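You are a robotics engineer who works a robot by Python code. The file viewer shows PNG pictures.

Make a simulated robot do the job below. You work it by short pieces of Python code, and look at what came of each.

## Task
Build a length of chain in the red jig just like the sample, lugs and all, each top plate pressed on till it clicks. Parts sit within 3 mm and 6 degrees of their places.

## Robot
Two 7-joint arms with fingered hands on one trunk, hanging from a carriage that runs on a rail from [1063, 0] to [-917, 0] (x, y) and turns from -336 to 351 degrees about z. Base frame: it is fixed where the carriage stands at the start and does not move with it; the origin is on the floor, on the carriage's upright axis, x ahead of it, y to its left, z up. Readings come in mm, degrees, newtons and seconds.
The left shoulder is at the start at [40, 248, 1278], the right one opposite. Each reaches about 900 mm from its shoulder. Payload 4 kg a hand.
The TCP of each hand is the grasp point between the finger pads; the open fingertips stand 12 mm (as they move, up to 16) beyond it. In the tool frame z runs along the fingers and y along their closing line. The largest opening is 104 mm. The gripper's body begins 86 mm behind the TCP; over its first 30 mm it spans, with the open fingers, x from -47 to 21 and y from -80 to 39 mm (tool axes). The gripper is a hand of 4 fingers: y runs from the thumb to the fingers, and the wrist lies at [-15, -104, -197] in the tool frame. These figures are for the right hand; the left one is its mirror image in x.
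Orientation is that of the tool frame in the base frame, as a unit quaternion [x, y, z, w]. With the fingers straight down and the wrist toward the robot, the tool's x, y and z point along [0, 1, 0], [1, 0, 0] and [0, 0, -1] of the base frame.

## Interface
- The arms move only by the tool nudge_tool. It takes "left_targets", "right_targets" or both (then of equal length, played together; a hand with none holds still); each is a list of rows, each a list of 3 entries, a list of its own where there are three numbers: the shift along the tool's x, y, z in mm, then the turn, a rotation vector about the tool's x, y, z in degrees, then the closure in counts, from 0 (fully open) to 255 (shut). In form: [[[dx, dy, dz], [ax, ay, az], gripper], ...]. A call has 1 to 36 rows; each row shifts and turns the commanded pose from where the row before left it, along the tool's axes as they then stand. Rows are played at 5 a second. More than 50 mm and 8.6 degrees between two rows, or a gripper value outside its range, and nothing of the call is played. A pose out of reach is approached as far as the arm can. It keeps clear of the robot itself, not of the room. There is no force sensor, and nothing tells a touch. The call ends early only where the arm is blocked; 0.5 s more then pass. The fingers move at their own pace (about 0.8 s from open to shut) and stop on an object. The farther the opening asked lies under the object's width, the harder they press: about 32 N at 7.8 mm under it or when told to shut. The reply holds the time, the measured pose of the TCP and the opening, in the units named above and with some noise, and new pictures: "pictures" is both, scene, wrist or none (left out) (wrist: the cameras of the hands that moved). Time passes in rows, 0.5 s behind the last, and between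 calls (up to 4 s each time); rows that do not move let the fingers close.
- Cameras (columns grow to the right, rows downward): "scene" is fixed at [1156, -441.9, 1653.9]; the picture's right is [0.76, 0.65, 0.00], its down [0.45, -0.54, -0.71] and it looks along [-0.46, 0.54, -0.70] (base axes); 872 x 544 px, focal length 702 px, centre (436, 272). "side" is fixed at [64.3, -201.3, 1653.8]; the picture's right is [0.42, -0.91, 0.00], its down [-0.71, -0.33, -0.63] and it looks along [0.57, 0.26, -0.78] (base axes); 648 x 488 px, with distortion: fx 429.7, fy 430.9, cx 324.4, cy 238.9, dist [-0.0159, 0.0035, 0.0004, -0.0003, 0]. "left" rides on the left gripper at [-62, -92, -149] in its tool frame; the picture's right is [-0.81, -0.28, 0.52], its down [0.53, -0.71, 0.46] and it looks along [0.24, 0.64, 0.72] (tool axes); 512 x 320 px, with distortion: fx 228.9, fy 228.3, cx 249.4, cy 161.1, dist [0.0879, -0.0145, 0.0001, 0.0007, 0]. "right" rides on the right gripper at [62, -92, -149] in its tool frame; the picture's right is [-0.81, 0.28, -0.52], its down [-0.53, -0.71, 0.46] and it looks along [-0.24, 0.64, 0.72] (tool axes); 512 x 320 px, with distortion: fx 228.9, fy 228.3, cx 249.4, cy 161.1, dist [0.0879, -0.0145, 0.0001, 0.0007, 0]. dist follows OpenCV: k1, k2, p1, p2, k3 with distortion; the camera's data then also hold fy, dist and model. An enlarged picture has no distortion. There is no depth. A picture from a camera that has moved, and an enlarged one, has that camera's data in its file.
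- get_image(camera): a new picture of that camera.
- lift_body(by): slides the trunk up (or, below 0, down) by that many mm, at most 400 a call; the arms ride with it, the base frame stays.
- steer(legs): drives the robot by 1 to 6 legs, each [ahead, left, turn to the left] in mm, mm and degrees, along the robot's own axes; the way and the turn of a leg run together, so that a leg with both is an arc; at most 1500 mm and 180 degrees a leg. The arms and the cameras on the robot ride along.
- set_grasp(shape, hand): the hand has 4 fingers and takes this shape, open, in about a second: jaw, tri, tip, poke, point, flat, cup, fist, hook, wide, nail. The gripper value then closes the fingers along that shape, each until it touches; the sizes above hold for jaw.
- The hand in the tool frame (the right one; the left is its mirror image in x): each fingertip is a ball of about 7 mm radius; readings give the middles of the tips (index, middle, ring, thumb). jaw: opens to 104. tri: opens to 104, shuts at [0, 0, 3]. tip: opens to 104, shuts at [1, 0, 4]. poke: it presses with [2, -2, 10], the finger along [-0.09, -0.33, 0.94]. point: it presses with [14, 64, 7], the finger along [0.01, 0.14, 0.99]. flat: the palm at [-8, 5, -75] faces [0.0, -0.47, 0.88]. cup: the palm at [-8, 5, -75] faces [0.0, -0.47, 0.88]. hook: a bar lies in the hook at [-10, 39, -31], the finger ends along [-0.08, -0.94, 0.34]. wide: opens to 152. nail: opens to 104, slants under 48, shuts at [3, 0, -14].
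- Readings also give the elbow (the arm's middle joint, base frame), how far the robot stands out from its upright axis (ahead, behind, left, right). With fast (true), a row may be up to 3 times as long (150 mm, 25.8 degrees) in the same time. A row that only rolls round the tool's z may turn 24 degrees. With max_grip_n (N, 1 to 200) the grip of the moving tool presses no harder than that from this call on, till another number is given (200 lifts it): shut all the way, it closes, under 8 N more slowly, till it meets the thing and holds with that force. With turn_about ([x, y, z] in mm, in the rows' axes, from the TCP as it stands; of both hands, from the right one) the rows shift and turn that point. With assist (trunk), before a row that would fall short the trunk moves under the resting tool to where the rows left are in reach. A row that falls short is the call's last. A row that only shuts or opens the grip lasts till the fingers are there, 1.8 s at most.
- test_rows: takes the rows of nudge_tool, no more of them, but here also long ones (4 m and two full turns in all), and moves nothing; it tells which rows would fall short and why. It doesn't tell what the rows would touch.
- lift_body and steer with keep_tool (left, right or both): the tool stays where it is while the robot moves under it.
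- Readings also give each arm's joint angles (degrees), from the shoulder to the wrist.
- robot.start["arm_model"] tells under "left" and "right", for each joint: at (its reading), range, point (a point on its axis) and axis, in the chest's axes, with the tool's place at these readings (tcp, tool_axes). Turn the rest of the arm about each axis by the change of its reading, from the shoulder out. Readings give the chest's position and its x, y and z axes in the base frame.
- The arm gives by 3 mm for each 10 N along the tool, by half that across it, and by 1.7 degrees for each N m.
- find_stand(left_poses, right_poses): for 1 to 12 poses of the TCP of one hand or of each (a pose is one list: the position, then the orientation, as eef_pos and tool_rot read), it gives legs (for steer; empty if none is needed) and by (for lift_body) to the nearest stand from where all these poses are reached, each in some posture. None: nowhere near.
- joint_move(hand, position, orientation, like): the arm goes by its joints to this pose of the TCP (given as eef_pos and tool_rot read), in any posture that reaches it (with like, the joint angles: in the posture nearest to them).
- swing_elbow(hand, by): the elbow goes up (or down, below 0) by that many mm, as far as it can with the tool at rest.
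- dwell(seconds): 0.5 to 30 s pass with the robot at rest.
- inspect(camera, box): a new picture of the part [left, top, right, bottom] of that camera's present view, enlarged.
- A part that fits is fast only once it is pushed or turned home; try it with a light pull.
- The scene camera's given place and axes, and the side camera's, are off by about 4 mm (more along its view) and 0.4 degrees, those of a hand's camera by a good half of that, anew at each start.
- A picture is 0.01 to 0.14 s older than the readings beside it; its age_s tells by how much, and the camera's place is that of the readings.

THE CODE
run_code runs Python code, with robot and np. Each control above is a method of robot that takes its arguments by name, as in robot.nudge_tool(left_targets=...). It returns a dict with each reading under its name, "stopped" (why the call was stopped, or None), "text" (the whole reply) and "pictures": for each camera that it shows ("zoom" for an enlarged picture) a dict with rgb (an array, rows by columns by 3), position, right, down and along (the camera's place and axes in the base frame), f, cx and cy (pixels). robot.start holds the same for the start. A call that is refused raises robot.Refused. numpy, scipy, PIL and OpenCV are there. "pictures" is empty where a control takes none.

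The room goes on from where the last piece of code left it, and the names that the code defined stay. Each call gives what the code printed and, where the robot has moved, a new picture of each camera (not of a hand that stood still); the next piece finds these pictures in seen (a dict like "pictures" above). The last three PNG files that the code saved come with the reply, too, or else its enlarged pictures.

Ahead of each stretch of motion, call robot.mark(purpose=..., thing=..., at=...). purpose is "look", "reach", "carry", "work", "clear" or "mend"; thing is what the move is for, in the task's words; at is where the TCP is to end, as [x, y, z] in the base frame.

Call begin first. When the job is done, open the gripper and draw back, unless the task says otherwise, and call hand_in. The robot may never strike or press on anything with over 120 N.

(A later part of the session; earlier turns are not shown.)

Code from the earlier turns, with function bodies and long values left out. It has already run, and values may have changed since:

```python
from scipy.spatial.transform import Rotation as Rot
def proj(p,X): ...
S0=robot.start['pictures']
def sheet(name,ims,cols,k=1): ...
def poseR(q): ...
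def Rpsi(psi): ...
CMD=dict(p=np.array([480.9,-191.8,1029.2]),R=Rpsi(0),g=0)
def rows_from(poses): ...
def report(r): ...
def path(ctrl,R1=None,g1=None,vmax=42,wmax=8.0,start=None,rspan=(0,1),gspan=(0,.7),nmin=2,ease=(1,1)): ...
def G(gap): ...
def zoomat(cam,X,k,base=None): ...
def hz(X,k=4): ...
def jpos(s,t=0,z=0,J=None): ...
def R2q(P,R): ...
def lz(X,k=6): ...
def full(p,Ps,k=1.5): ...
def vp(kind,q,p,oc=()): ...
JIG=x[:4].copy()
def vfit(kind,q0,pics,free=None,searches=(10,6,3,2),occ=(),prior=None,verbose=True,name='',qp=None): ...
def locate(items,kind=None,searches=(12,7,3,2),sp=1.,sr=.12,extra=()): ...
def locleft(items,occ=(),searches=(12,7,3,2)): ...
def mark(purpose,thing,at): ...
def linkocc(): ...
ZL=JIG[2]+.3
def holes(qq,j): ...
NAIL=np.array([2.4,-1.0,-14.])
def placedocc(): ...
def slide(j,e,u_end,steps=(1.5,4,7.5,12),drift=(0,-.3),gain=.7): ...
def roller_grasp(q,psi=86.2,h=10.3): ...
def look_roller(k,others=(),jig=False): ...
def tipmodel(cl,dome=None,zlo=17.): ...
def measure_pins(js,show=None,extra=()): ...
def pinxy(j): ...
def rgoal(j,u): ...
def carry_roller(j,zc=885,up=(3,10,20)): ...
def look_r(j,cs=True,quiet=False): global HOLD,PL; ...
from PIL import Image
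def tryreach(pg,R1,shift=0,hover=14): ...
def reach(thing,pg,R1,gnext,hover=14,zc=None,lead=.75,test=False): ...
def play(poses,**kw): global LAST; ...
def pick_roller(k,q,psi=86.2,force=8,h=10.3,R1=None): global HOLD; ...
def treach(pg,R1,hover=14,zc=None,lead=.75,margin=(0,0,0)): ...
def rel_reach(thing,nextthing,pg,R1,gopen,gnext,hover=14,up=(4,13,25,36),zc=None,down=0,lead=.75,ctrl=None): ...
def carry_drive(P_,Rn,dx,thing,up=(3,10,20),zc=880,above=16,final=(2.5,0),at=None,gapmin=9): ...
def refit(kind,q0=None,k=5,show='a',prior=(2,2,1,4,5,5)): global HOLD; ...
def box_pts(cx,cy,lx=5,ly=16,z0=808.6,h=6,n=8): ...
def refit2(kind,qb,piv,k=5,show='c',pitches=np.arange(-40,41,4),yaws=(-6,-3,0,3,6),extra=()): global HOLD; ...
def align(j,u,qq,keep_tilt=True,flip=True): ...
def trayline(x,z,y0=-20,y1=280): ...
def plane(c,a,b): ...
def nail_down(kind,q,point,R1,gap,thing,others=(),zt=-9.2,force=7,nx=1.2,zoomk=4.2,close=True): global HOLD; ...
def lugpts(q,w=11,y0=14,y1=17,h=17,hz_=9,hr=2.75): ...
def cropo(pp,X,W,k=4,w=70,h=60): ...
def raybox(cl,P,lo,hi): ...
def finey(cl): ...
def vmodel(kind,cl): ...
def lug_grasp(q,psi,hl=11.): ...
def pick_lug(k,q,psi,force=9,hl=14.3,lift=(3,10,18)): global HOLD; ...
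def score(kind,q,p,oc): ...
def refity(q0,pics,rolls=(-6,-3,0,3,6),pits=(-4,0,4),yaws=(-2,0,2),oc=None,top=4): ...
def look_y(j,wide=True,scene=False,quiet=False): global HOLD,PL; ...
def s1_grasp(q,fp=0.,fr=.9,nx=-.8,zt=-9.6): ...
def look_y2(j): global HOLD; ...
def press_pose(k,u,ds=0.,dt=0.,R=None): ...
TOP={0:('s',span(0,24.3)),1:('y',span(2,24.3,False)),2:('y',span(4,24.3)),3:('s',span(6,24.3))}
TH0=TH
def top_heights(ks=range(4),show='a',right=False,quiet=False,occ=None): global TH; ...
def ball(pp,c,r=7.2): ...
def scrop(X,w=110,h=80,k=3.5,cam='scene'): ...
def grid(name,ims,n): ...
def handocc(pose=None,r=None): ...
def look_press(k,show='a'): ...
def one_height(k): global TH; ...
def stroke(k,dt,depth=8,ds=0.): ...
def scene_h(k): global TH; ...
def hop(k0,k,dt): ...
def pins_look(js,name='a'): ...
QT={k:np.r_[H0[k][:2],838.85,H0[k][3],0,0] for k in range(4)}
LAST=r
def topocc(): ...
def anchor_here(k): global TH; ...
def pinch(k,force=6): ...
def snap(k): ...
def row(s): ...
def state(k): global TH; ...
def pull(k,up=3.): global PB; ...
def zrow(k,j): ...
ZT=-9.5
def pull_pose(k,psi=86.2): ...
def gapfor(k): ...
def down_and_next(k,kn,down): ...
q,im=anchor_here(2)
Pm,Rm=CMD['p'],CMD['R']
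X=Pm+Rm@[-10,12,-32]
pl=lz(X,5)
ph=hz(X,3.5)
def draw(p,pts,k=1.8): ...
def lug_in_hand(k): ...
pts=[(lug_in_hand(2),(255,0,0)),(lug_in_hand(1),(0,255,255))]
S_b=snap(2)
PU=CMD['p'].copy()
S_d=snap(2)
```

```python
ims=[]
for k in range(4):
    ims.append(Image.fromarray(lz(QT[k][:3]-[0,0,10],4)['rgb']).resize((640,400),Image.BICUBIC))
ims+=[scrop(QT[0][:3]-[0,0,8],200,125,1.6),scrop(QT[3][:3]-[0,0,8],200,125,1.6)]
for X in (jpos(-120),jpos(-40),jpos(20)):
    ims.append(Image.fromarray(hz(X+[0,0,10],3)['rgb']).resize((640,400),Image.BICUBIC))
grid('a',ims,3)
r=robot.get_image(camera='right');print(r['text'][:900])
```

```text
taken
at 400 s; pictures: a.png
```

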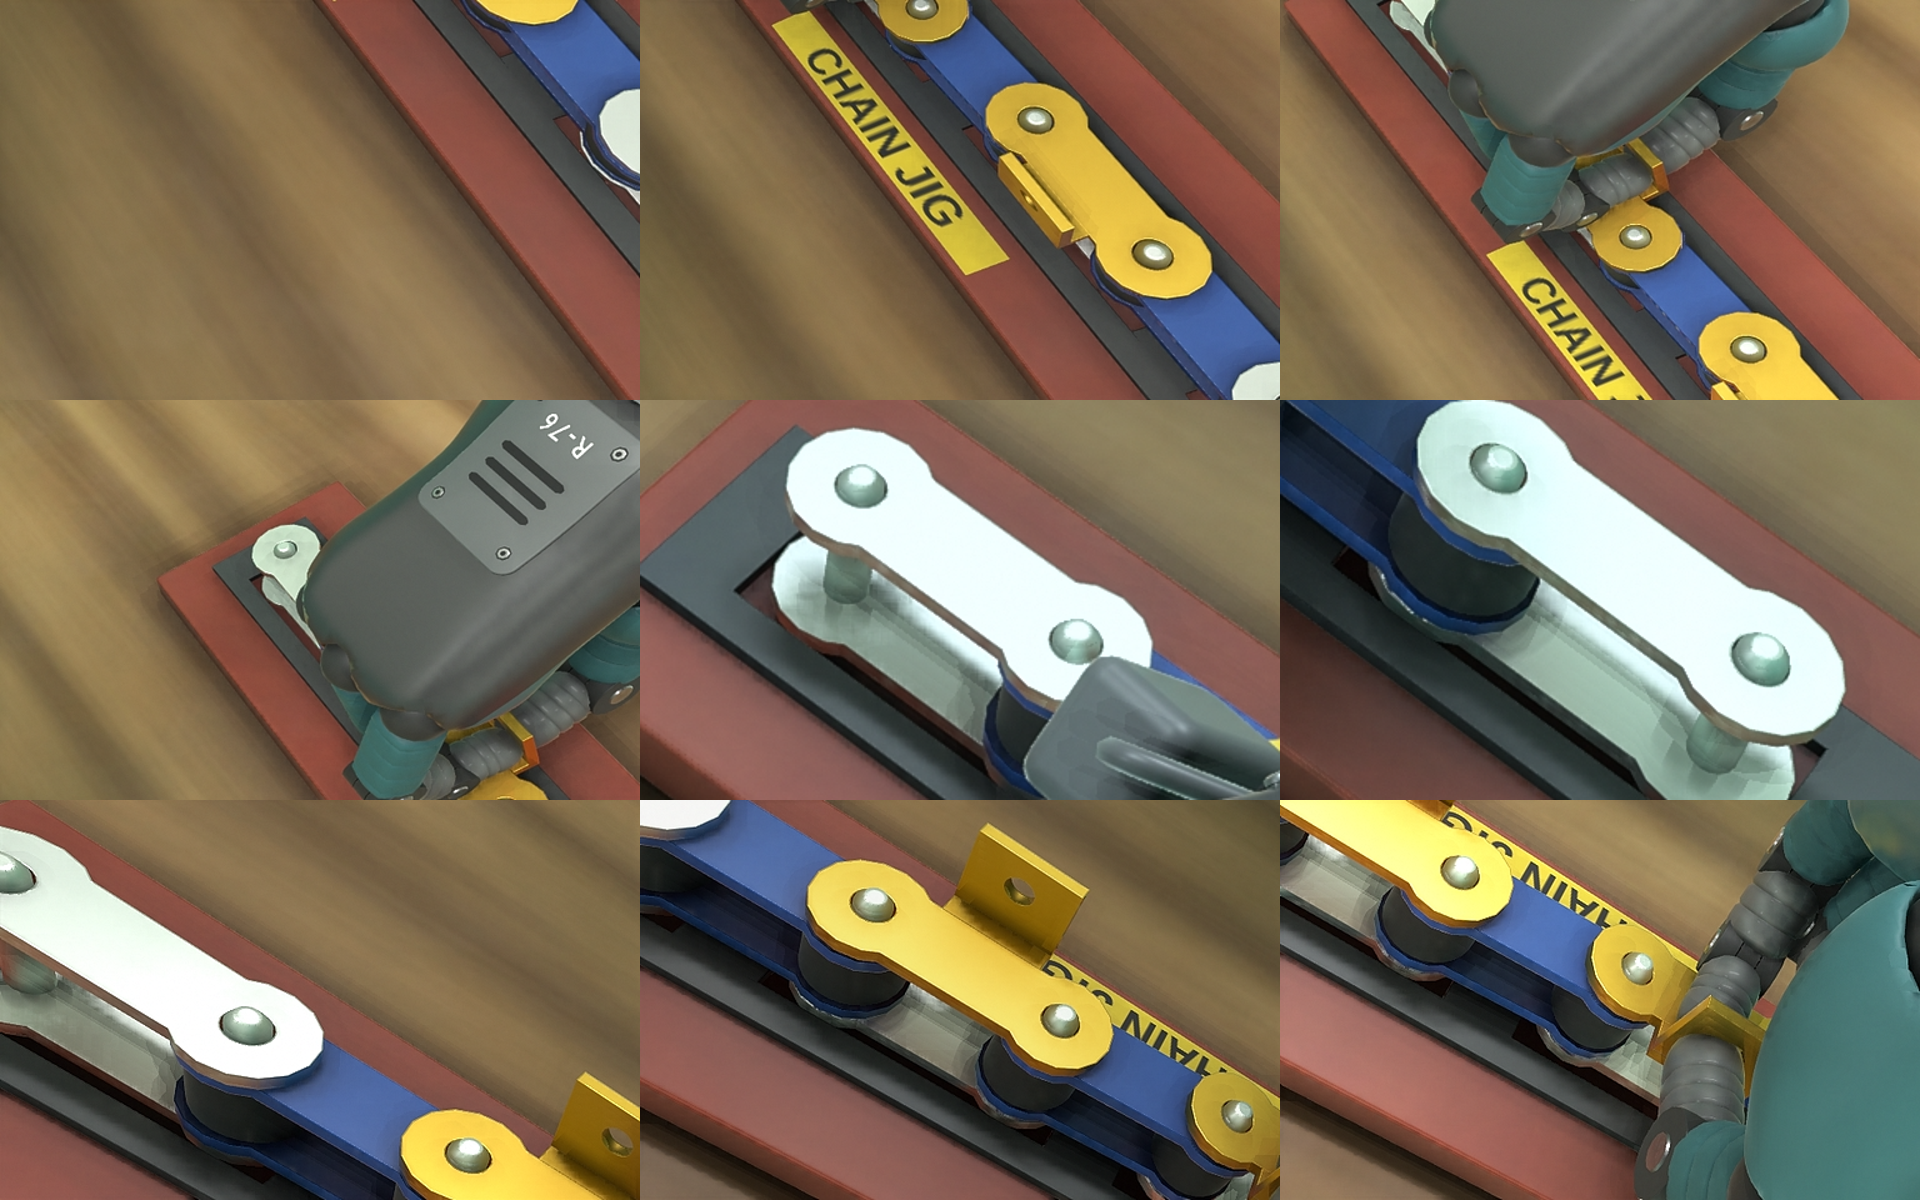

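```python
r=robot.dwell(seconds=.5) if False else None
oc0=linkocc()+placedocc()+topocc()
Rj=poseR(JIG)
def rolled(q,a,piv=(10.8,-2.7)):
    """pose q rolled about the jig's long axis by a degrees (top toward +t)"""
    M=Rot.from_rotvec(-np.radians(a)*Rj[:,0]).as_matrix();c=np.r_[JIG[:2],ZL]+Rj@[0,piv[0],piv[1]]
    return R2q(c+M@(q[:3]-c),M@poseR(q))
def tipocc(q): return [(q[:3]+poseR(q)@[x,0,0],q[:3]+poseR(q)@[x,0,1.5],4.) for x in(-20,20)]
L1=[lz(jpos(-60),4),lz(jpos(0),4),lz(jpos(150),5)]
locleft([('J',JIG,p) for p in L1],oc0+handocc())
TH=2.5;ims=[];QL={}
for k in (1,2,0,3):
    kd=TOP[k][0];q0=rolled(QT[k],10 if k in(1,2) else 6)
    pics=[hz(q0[:3],3.5),lz(q0[:3],4.5)] if k in(1,2) else [zoomat('scene',q0[:3],6,S0['scene']),hz(q0[:3],3) if k==0 else lz(q0[:3],5)]
    best=None
    for a in(3,6,9,12,15,18):
        qa=rolled(QT[k],a);oc=handocc()+tipocc(qa)
        q=vfit(kd,qa,pics,occ=oc,prior=(1,2,2,2,4,2),searches=(10,6,3,2),verbose=False)
        print(k,a,np.round((q[:3]-QT[k][:3])@Rj,2),np.round(q[3:]-QT[k][3:],1))
        if a==12: QL[k]=q;ims+=[full(p,[vp(kd,q,p,oc)],1.) for p in pics if p['rgb'].shape[1]==512]
TH=TH0
sheet('a',ims,3)
```

```text
left off [-0.09 -1.08  0.16 -0.06  0.    0.03] good 266/266 sd [0.19 0.2  0.23]
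1 3 [ 0.53  1.53 -0.34] [ 0.9 -3.8 -0.6]
1 6 [ 0.53  1.52 -0.35] [ 0.9 -3.9 -0.7]
1 9 [0.35 2.01 0.75] [  1.  -11.6  -1. ]
1 12 [-0.78  4.35  4.12] [ -2.8 -16.2  -2.9]
1 15 [-1.19  6.56  1.2 ] [ -5.2 -14.6  -5.8]
1 18 [-0.32  7.09  1.1 ] [  1.3 -19.2   0.3]
2 3 [2.36 4.01 0.58] [ 1.4 -3.6  2.5]
2 6 [2.47 3.66 0.47] [-1.3  7.   0.6]
2 9 [2.17 3.67 0.34] [-1.3  7.1 -0.4]
2 12 [1.35 4.7  4.47] [0.9 8.5 7.2]
2 15 [0.97 7.4  1.72] [ 2.3 14.6  4.2]
2 18 [0.85 7.38 2.31] [-0.3 21.5  0.7]
0 3 [-2.42  3.4  -5.46] [ 0.2 -0.8 -1.3]
0 6 [-1.64  2.06 -3.36] [-0.3 -0.7 -0.5]
0 9 [0.43 6.38 1.25] [-0.2  3.6  0.4]
0 12 [-0.02  7.92 -0.08] [-2.1  7.3  2.2]
0 15 [-1.32  6.68  1.95] [ 0.5 10.2  0. ]
0 18 [ 0.19  9.03 -0.16] [-1.5 14.7  1.9]
3 3 [0.83 0.96 1.13] [ 0.8  1.9 -0.5]
3 6 [0.65 2.08 1.07] [ 0.  10.9  0.7]
3 9 [0.64 2.02 1.15] [-0.1 10.9  0.8]
3 12 [-0.07  3.13  1.75] [-1.4 21.9  3. ]
3 15 [-1.91  4.09  5.24] [-1.3 18.8  2.1]
3 18 [-0.3   8.93  1.41] [ 0.9  6.5 -0.4]
at 409 s; pictures: a.png
```

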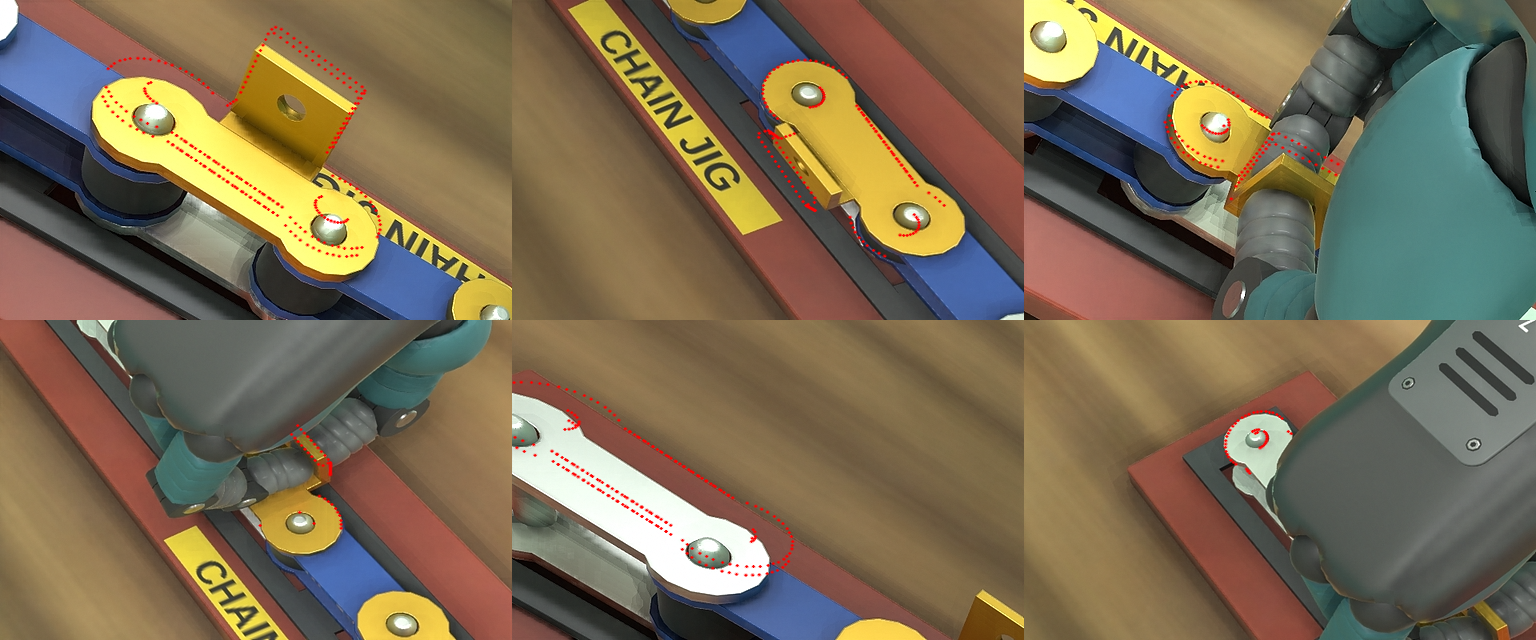

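```python
LAST=robot.dwell(seconds=.5);report(LAST);print(LAST['right_fingertips'])
pics=[hz(jpos(s),3) for s in(-120,-60,0)]
bigocc=[(jpos(-140)+[0,0,z]+Rj[:,1]*t,jpos(140)+[0,0,z]+Rj[:,1]*t,11.5) for z,t in((4,1),(14,3),(22,5))]+topocc()
locate([('J',JIG,p) for p in pics],extra=bigocc,sp=2.,searches=(16,10,5,2))
TH=2.5;ims=[];QL={}
for k in (1,2,0):
    kd=TOP[k][0];q0=rolled(QT[k],8)
    pics=[hz(q0[:3],3.5),lz(q0[:3],4.5)] if k in(1,2) else [zoomat('scene',q0[:3],6,S0['scene']),hz(q0[:3],3)]
    for a in(4,7,10,13):
        qa=rolled(QT[k],a);oc=handocc()+tipocc(qa)
        q=vfit(kd,qa,pics,occ=oc,prior=(1,2,2,2,4,2),searches=(14,8,4,2),verbose=False)
        print(k,a,np.round((q[:3]-QT[k][:3])@Rj,2),np.round(q[3:]-QT[k][3:],1))
        if a==7: QL[k]=q;ims+=[full(p,[vp(kd,q,p,oc)],1.2) for p in pics if p['rgb'].shape[1]==512]
TH=TH0
sheet('a',ims,3)
```

```text
t 413.1 stop None | tcp [1019.2   87.3  834.6] psi 86.33 | err [-1.12  0.61  0.03] [ 0.32 -0.15  0.18] | gap 0.0 tips [4.5, 2.0, -15.5] [3.4, -10.0, -16.2]
   q [46.8, 13.3, -68.5, 76.4, 68.9, -56.4, -37.4] elbow [813.3, -293.8, 1065.6] base [532.7, -1.2, 0.1] chest [528.6, -1.0, 1277.9]
[[4.5, 2.0, -15.5], [-8.0, -1.8, -57.6], [-24.5, -4.5, -65.4], [3.4, -10.0, -16.2]]
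true-cmd [-0.95  0.81  0.47  0.01 -0.01  0.01] good 167/168 sd [0.07 0.1  0.19] | reading-true [-0.17 -0.2  -0.44]
1 4 [-0.42  2.06  0.92] [ 0.4 -3.6 -0.4]
1 7 [-0.41  2.04  0.92] [ 0.4 -3.7 -0.5]
1 10 [-0.59  2.53  1.98] [  0.4 -11.4  -0.7]
1 13 [-0.58  2.53  1.97] [  0.4 -11.5  -0.7]
2 4 [1.15 2.53 1.62] [-3.9  0.3 -1. ]
2 7 [1.23 4.27 1.06] [ 0.3  6.  -1.2]
2 10 [1.23 4.28 1.16] [ 0.5  6.1 -1.1]
2 13 [1.06 5.08 1.79] [ 3.   5.5 -0.1]
0 4 [ 0.79 -1.87  2.72] [-1.2 -0.2  0.6]
0 7 [-0.04 -0.06  1.61] [-1.8  8.4  1.5]
0 10 [0.52 7.6  1.08] [-3.2  2.6  4.1]
0 13 [-0.52  7.9   0.86] [-1.8  3.6  2. ]
at 415 s; pictures: scene, side, a.png
```

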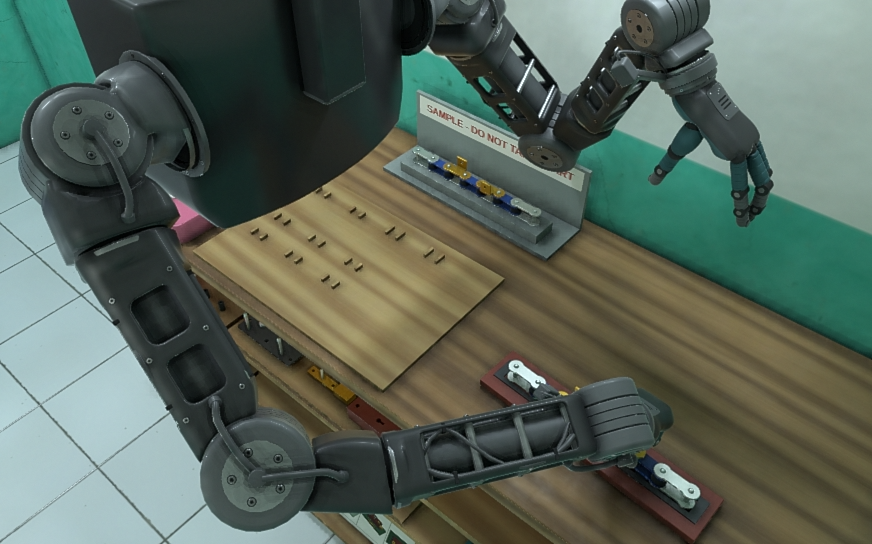

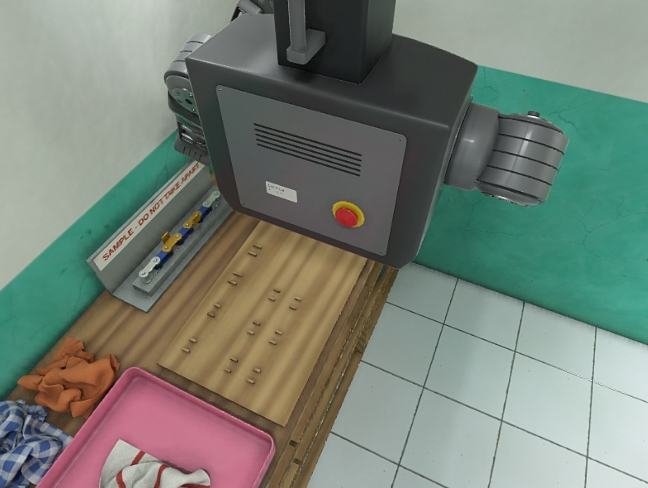

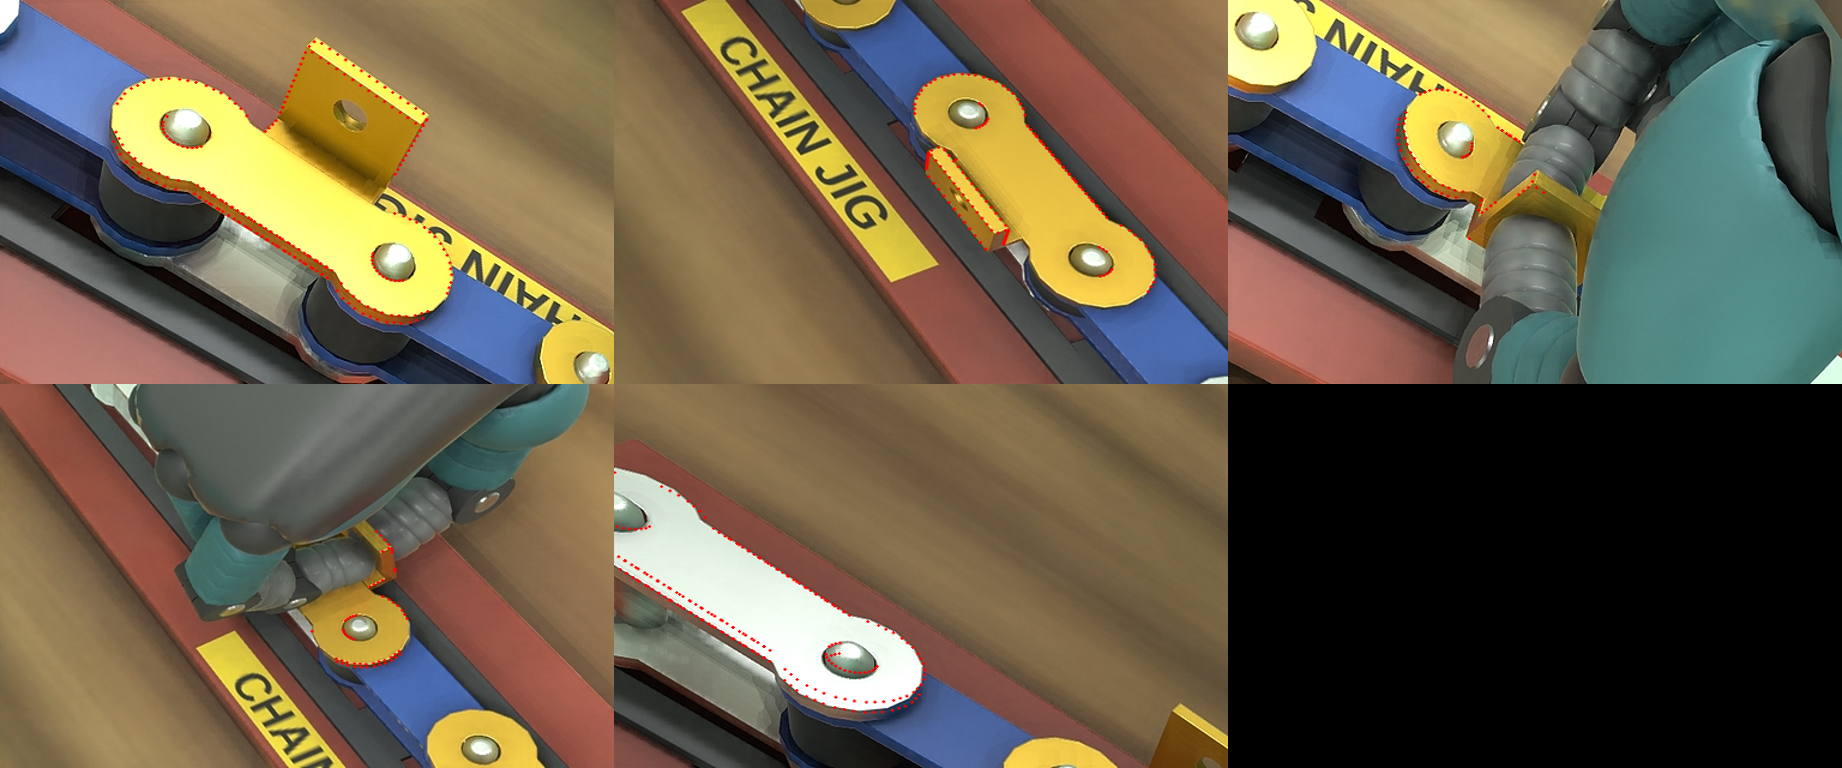

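```python
p0=CMD['p'].copy();R0=CMD['R'].copy();d=Rj@[-.5,-4.4,-2.4]
mark('mend','chain',p0+d)
play([(p0+d*f,R0,255) for f in(.3,.7,1)])
def lean(ks,a0=0):
    global TH
    pics=[hz(jpos(s),3) for s in np.clip((CMD['p']-JIG[:3])@Rj[:,0]+np.array([-150,-95,-40]),-150,150)]
    locate([('J',JIG,p) for p in pics],extra=bigocc,sp=2.,searches=(16,10,5,2))
    TH=2.5;ims=[]
    for k in ks:
        kd=TOP[k][0];qa=rolled(QT[k],a0);pics=[hz(qa[:3],3.5),lz(qa[:3],4.5)];oc=handocc()+tipocc(qa)
        q=vfit(kd,qa,pics,occ=oc,prior=(1,2,2,2,4,2),searches=(14,8,4,2),verbose=False)
        print(k,np.round((q[:3]-QT[k][:3])@Rj,2),np.round(q[3:]-QT[k][3:],1));ims+=[full(p,[vp(kd,q,p,oc)],1.5) for p in pics]
    TH=TH0;sheet('a',ims,2)
lean((1,2),1)
```

```text
t 416.3 stop None | tcp [1020.4   83.5  832.6] psi 86.33 | err [ 1.82  0.36 -0.04] [ 0.31 -0.03  0.16] | gap 0.0 tips [4.5, 2.0, -15.5] [2.5, -8.8, -16.0]
   q [46.5, 13.8, -68.3, 76.6, 69.1, -56.3, -37.8] elbow [807.8, -297.9, 1065.2] base [532.7, -1.2, 0.1] chest [529.0, -0.7, 1277.9]
true-cmd [ 0.89  0.94  0.34  0.01  0.01 -0.03] good 161/166 sd [0.09 0.11 0.19] | reading-true [ 0.92 -0.57 -0.38]
1 [-0.02  0.3   0.15] [ 0.3 -0.1  0.1]
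2 [0.92 1.37 0.41] [ 0.4 -0.3  0.6]
at 416 s; pictures: scene, right, side, a.png
```

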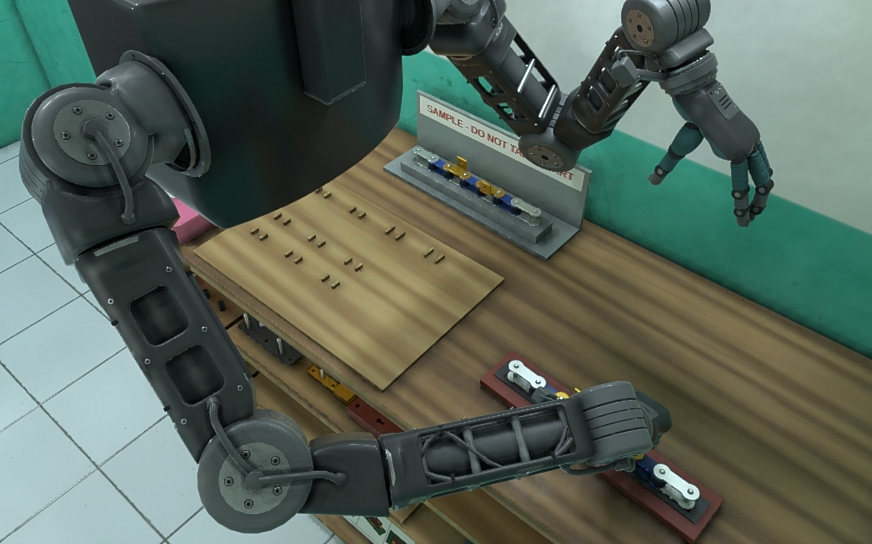

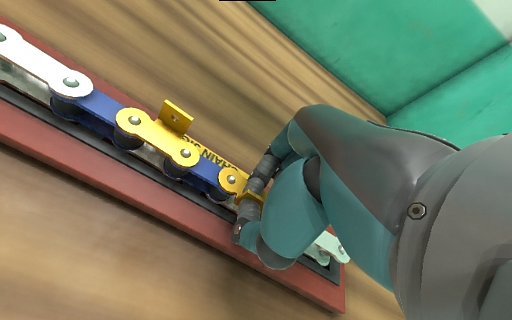

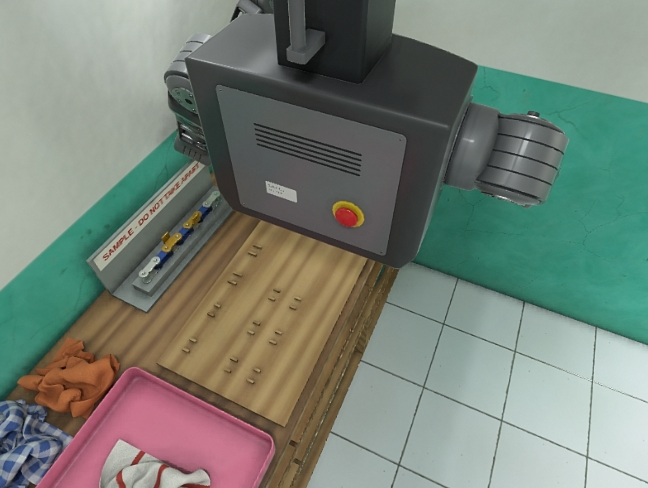

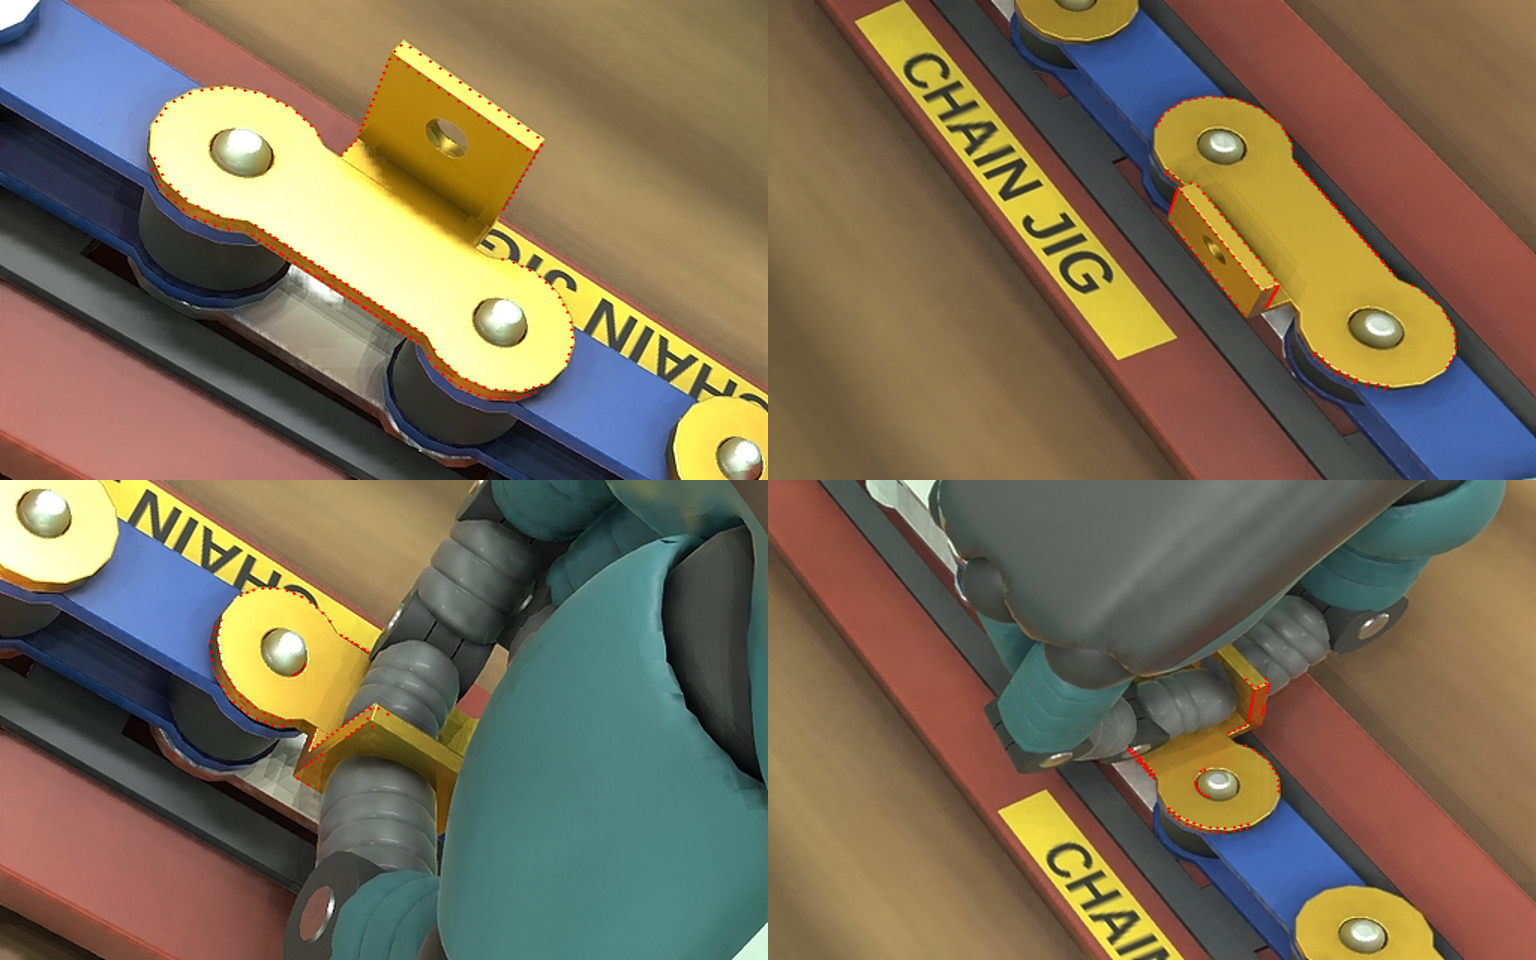

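```python
def pull_pose(k,psi=86.2):
    R=Rpsi(psi);q=QT[k]
    if TOP[k][0]=='y': return lug_grasp(q+np.r_[poseR(q)[:,1]*1.0,0,0,0],psi,13.)
    return q[:3]-R@np.array([NAIL[0],NAIL[1],ZT]),R
def gapfor(k): return 17 if TOP[k][0]=='y' else 28
p0=CMD['p'].copy();R0=CMD['R'].copy();go=G(17)
pg,R1=pull_pose(1);hov=pg+[0,0,17];zc=pg[2]+38
a=[(p0,R0,go)];u=[(p0+[0,0,z],R0,go) for z in(5,16,28)]
b=path([np.r_[p0[:2],zc],np.r_[hov[:2],zc],hov],R1,go,start=u[-1],vmax=30,ease=(0,1))
for P,R,g in a+u+b: print(np.round((P-JIG[:3])@poseR(JIG),1),round(g))
t=robot.test_rows(right_targets=rows_from(a+u+b+[(pg,R1,go)]))['text'];assert 'every row' in t,t
mark('clear','top plate',p0+[0,0,28]);play(a);print(LAST['right_fingertips'])
assert LAST['right_finger_gap']>12
mark('reach','top plate',pg);play(u+b)
q,im=anchor_here(1);print(CMD['p']-pg)
scene_h(3);scene_h(2)
grid('a',[Image.fromarray(im).resize((768,480)),scrop(QT[2][:3]+[30,0,-8],320,200,1.2)],2)
```

```text
[41.6 -8.1 16.5] 213
[41.6 -8.1 21.5] 213
[41.6 -8.1 32.5] 213
[41.6 -8.1 44.5] 213
[23.3 -2.2 53.8] 213
[ 1.8  4.8 54.7] 213
[-19.6  11.7  51.6] 213
[-33.2  16.1  45. ] 213
[-36.5  17.2  38.2] 213
t 417.6 stop None | tcp [1019.    84.9  832.2] psi 86.33 | err [-0.48  0.83 -0.78] [ 0.18 -0.03  0.19] | gap 25.1 tips [1.8, 18.1, -14.8] [1.8, -19.6, -15.0]
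   q [46.5, 13.6, -68.4, 76.3, 69.0, -56.3, -37.8] elbow [812.5, -299.6, 1066.9] base [532.7, -1.2, 0.1] chest [528.6, -0.1, 1279.6]
[[1.8, 18.1, -14.8], [-8.5, -4.3, -49.3], [-24.5, -6.4, -57.5], [1.8, -19.6, -15.0]]
t 419.7 stop None | tcp [943.1 114.4 852.3] psi 86.22 | err [-0.05 -0.09 -2.35] [0.   0.   0.02] | gap 17.4 tips [3.7, 16.2, -13.8] [2.8, -16.9, -15.5]
   q [44.2, 16.0, -72.6, 91.9, 59.3, -57.5, -21.6] elbow [797.8, -307.1, 1055.3] base [532.7, -1.2, 0.1] chest [528.3, -1.6, 1277.3]
true-cmd [ 0.32 -0.54 -0.97 -0.    0.01 -0.07] good 128/128 sd [0.14 0.14 0.43] | reading-true [-0.37  0.44 -1.38]
y [939.7   97.98 838.86  -6.16  -0.11  -0.01] good ['79/131'] sd [0.04 0.04 0.06 0.14 0.16 0.16]
plate seen - known [ 0.83 -0.07  0.01 -0.19 -0.11 -0.01]
[ 0.32 -0.54 16.03]
s [1098.05   87.46  839.36  175.62   -0.64    1.23] good ['140/181'] sd [0.01 0.01 0.03 0.17 0.17 0.28]
3 [ 0.01  0.   -0.76 -0.05 -0.08  1.33]
y [1017.82   92.72  838.58  177.2     0.07   -2.31] good ['97/164'] sd [0.01 0.01 0.04 0.09 0.09 0.14]
2 [ 0.01  0.   -1.26  0.89  0.41 -2.49]
at 420 s; pictures: scene, right, side, a.png
```

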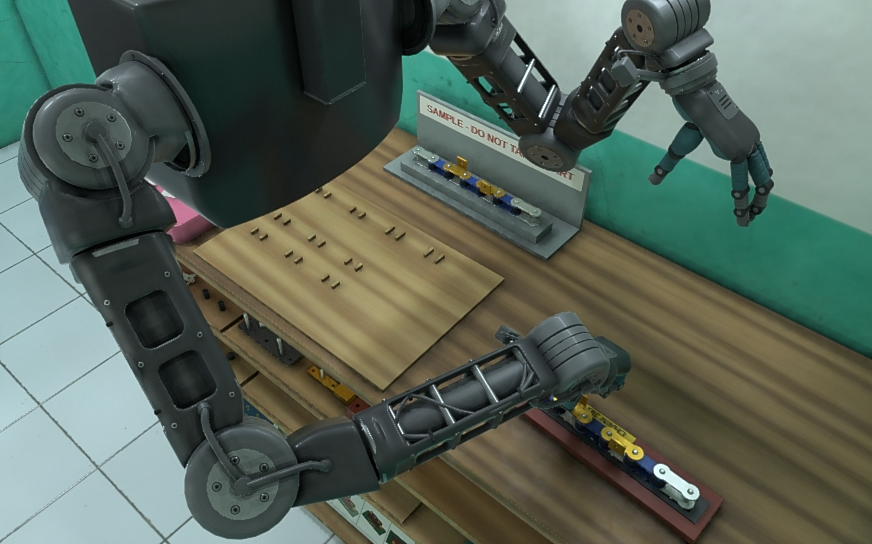

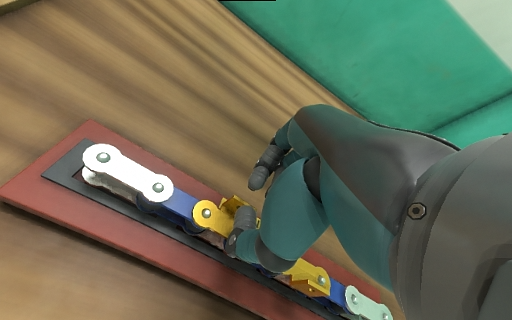

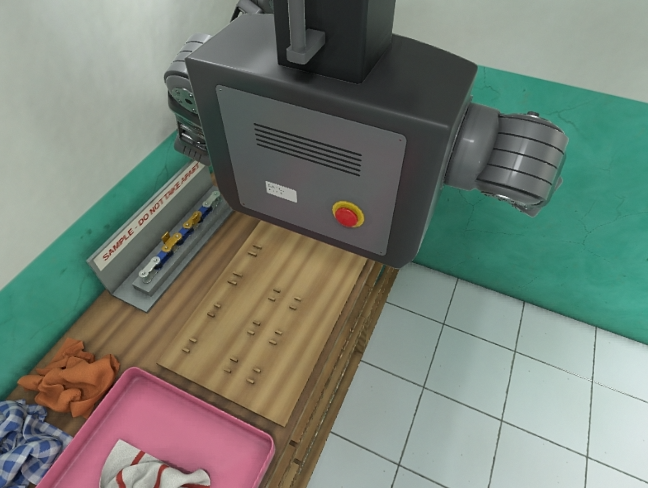

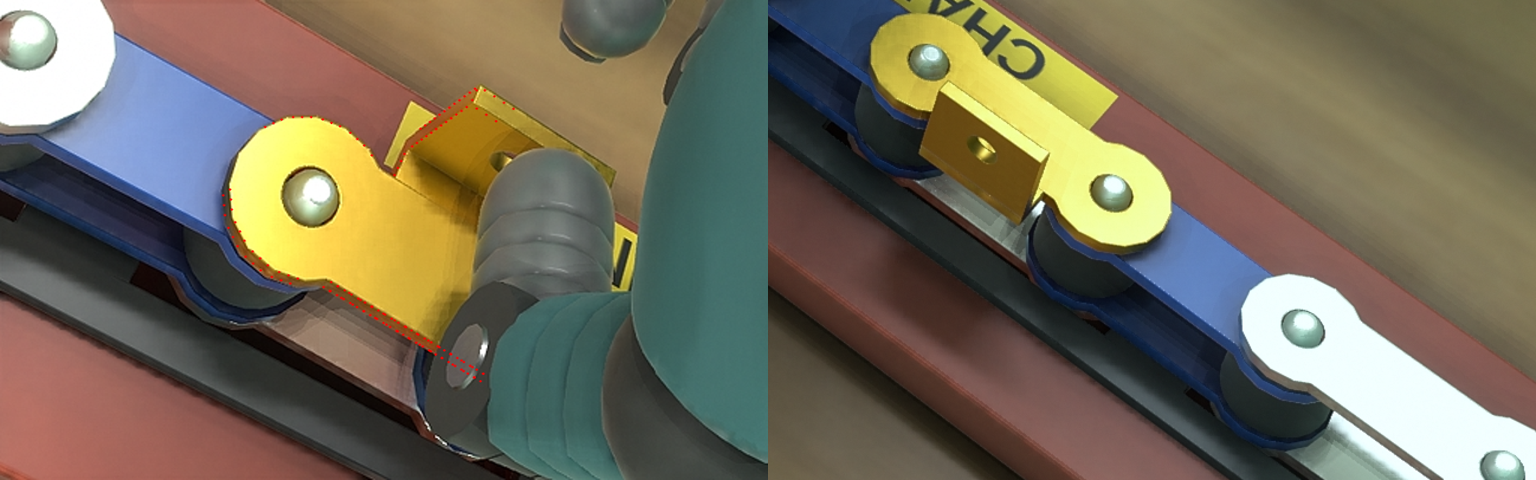

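```python
QT[1][:2]+=[.6,0]
pinch(1,8)
S_b=snap(1)
lean((1,))
assert LAST['right_finger_gap']<5
pull(1,3.2);PU=CMD['p'].copy()
S_d=snap(1);grid('b',row(S_b)[:2]+row(S_d)[:2],2)
lean((1,),-2);print(CMD['p']-PU,LAST['right_fingertips'])
```

```text
t 422.1 stop None | tcp [942.5 115.4 836.2] psi 86.22 | err [-1.25  0.91 -1.45] [0.   0.   0.02] | gap 2.1 tips [4.4, 3.9, -14.9] [3.1, -9.8, -16.3]
   q [43.2, 15.5, -73.2, 89.9, 59.0, -55.8, -23.1] elbow [797.8, -306.7, 1049.4] base [532.7, -1.2, 0.1] chest [528.3, -1.6, 1277.3]
[[4.4, 3.9, -14.9], [-8.3, -4.2, -50.8], [-25.0, -7.3, -57.7], [3.1, -9.8, -16.3]]
true-cmd [-0.69 -0.11 -1.55  0.    0.01 -0.05] good 137/145 sd [0.11 0.12 0.32] | reading-true [-0.56  1.02  0.1 ]
1 [-0.02 -0.33  0.95] [ 0.5  0.4 -0.3]
t 423.1 stop None | tcp [943.9 114.6 839.1] psi 86.10 | err [ 0.84  0.22 -0.2 ] [-0.   -0.01 -0.05] | gap 0.0 tips [5.1, 3.4, -13.9] [3.6, -10.6, -14.4]
   q [43.4, 15.7, -73.0, 90.3, 59.1, -56.2, -22.8] elbow [797.1, -309.2, 1051.8] base [532.7, -1.2, 0.1] chest [528.3, -1.5, 1277.3]
true-cmd [ 0.3  -0.44 -0.35  0.    0.02 -0.05] good 151/163 sd [0.07 0.07 0.19] | reading-true [0.54 0.66 0.15]
1 [-0.16 -1.05  0.88] [ 3.6  2.  -0. ]
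[ 0.3  -0.44 -0.35] [[5.1, 3.4, -13.9], [-7.9, -2.8, -58.3], [-25.2, -4.5, -64.9], [3.6, -10.6, -14.4]]
at 423 s; pictures: scene, right, side, b.png, a.png
```

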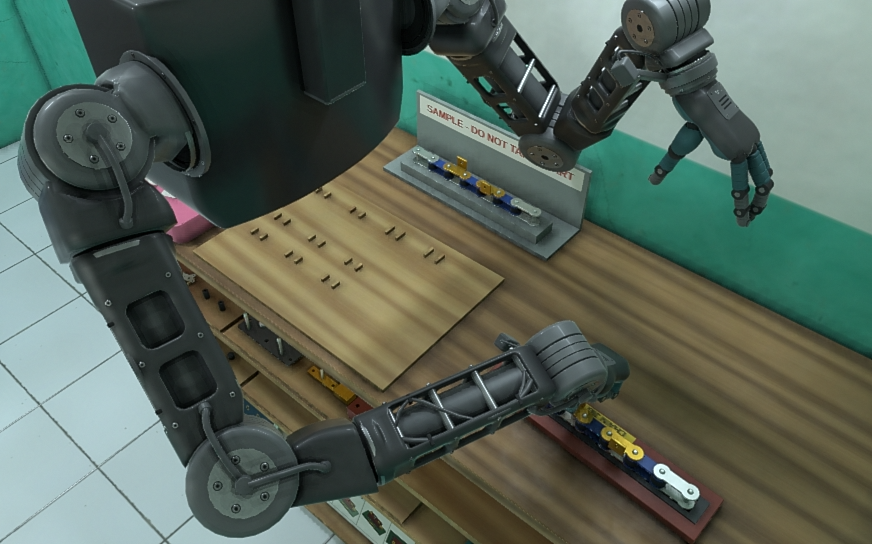

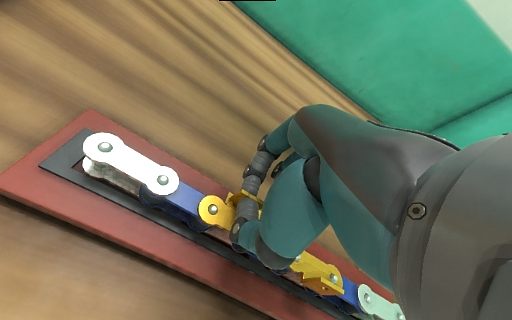

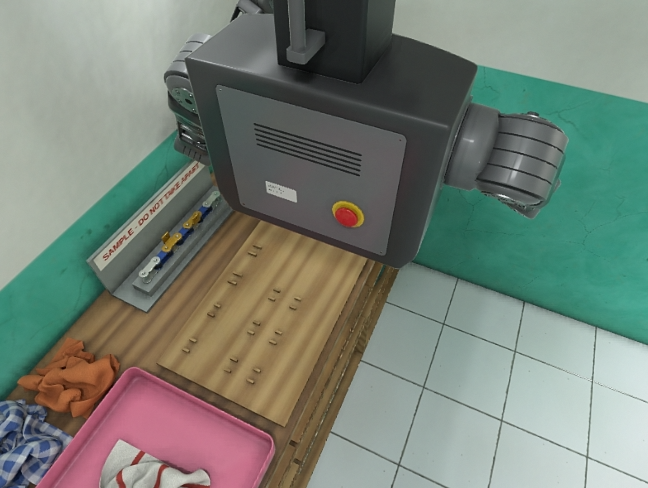

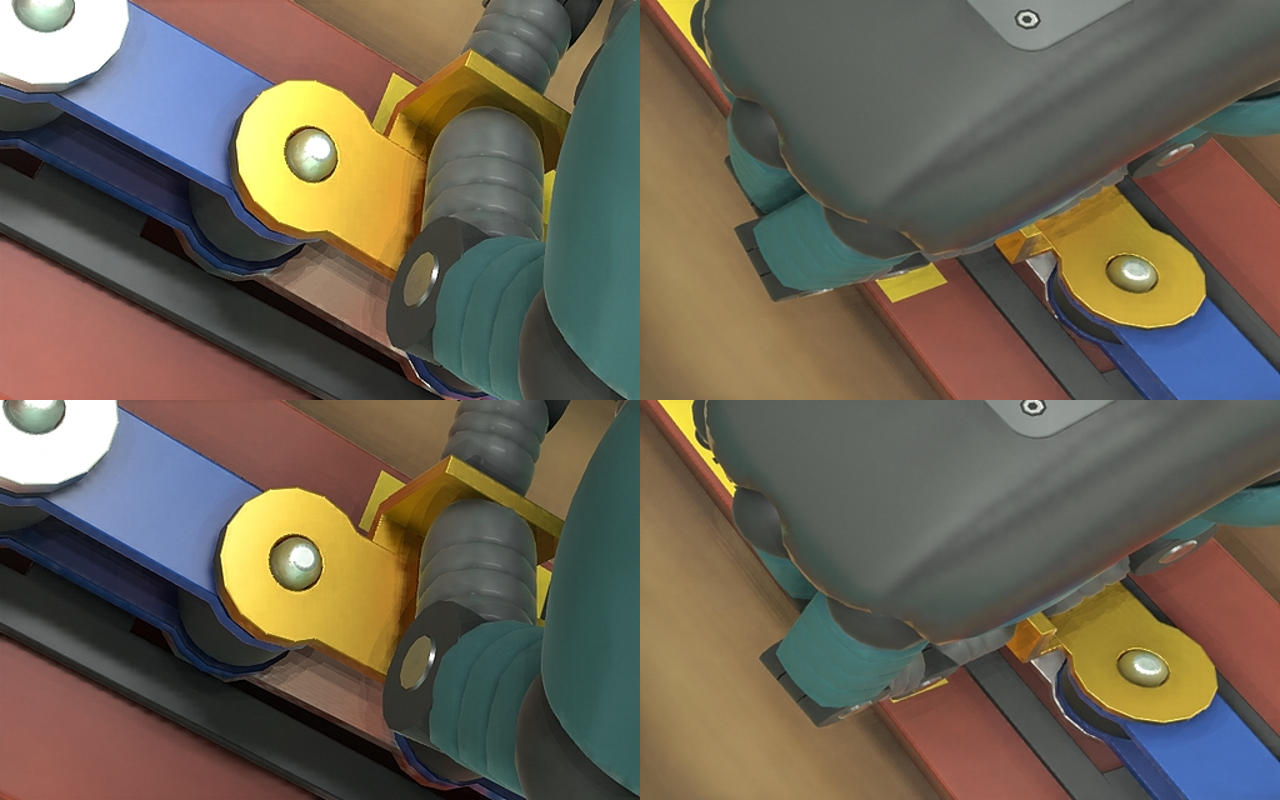

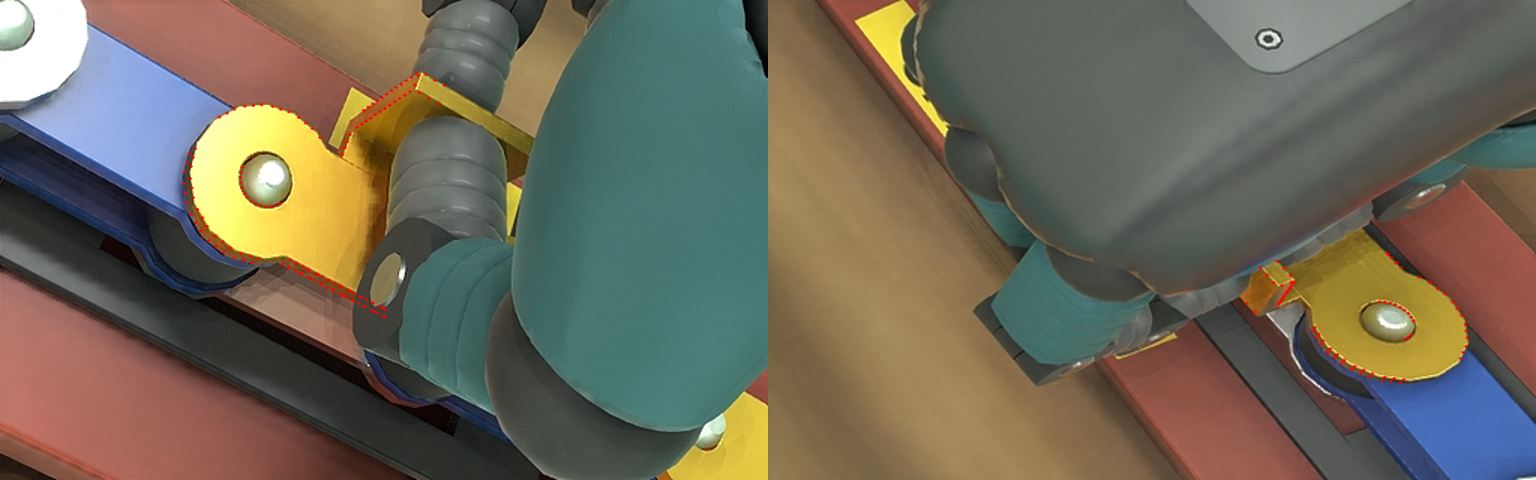

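```python
c=QT[1][:3]+Rj@[-20,3,-10]
ims=[Image.fromarray(S_b['l']['rgb']).crop((290,140,490,290)).resize((800,600),Image.BICUBIC),Image.fromarray(S_d['l']['rgb']).crop((290,140,490,290)).resize((800,600),Image.BICUBIC)]
grid('a',ims,2)
```

```text
at 423 s; pictures: a.png
```

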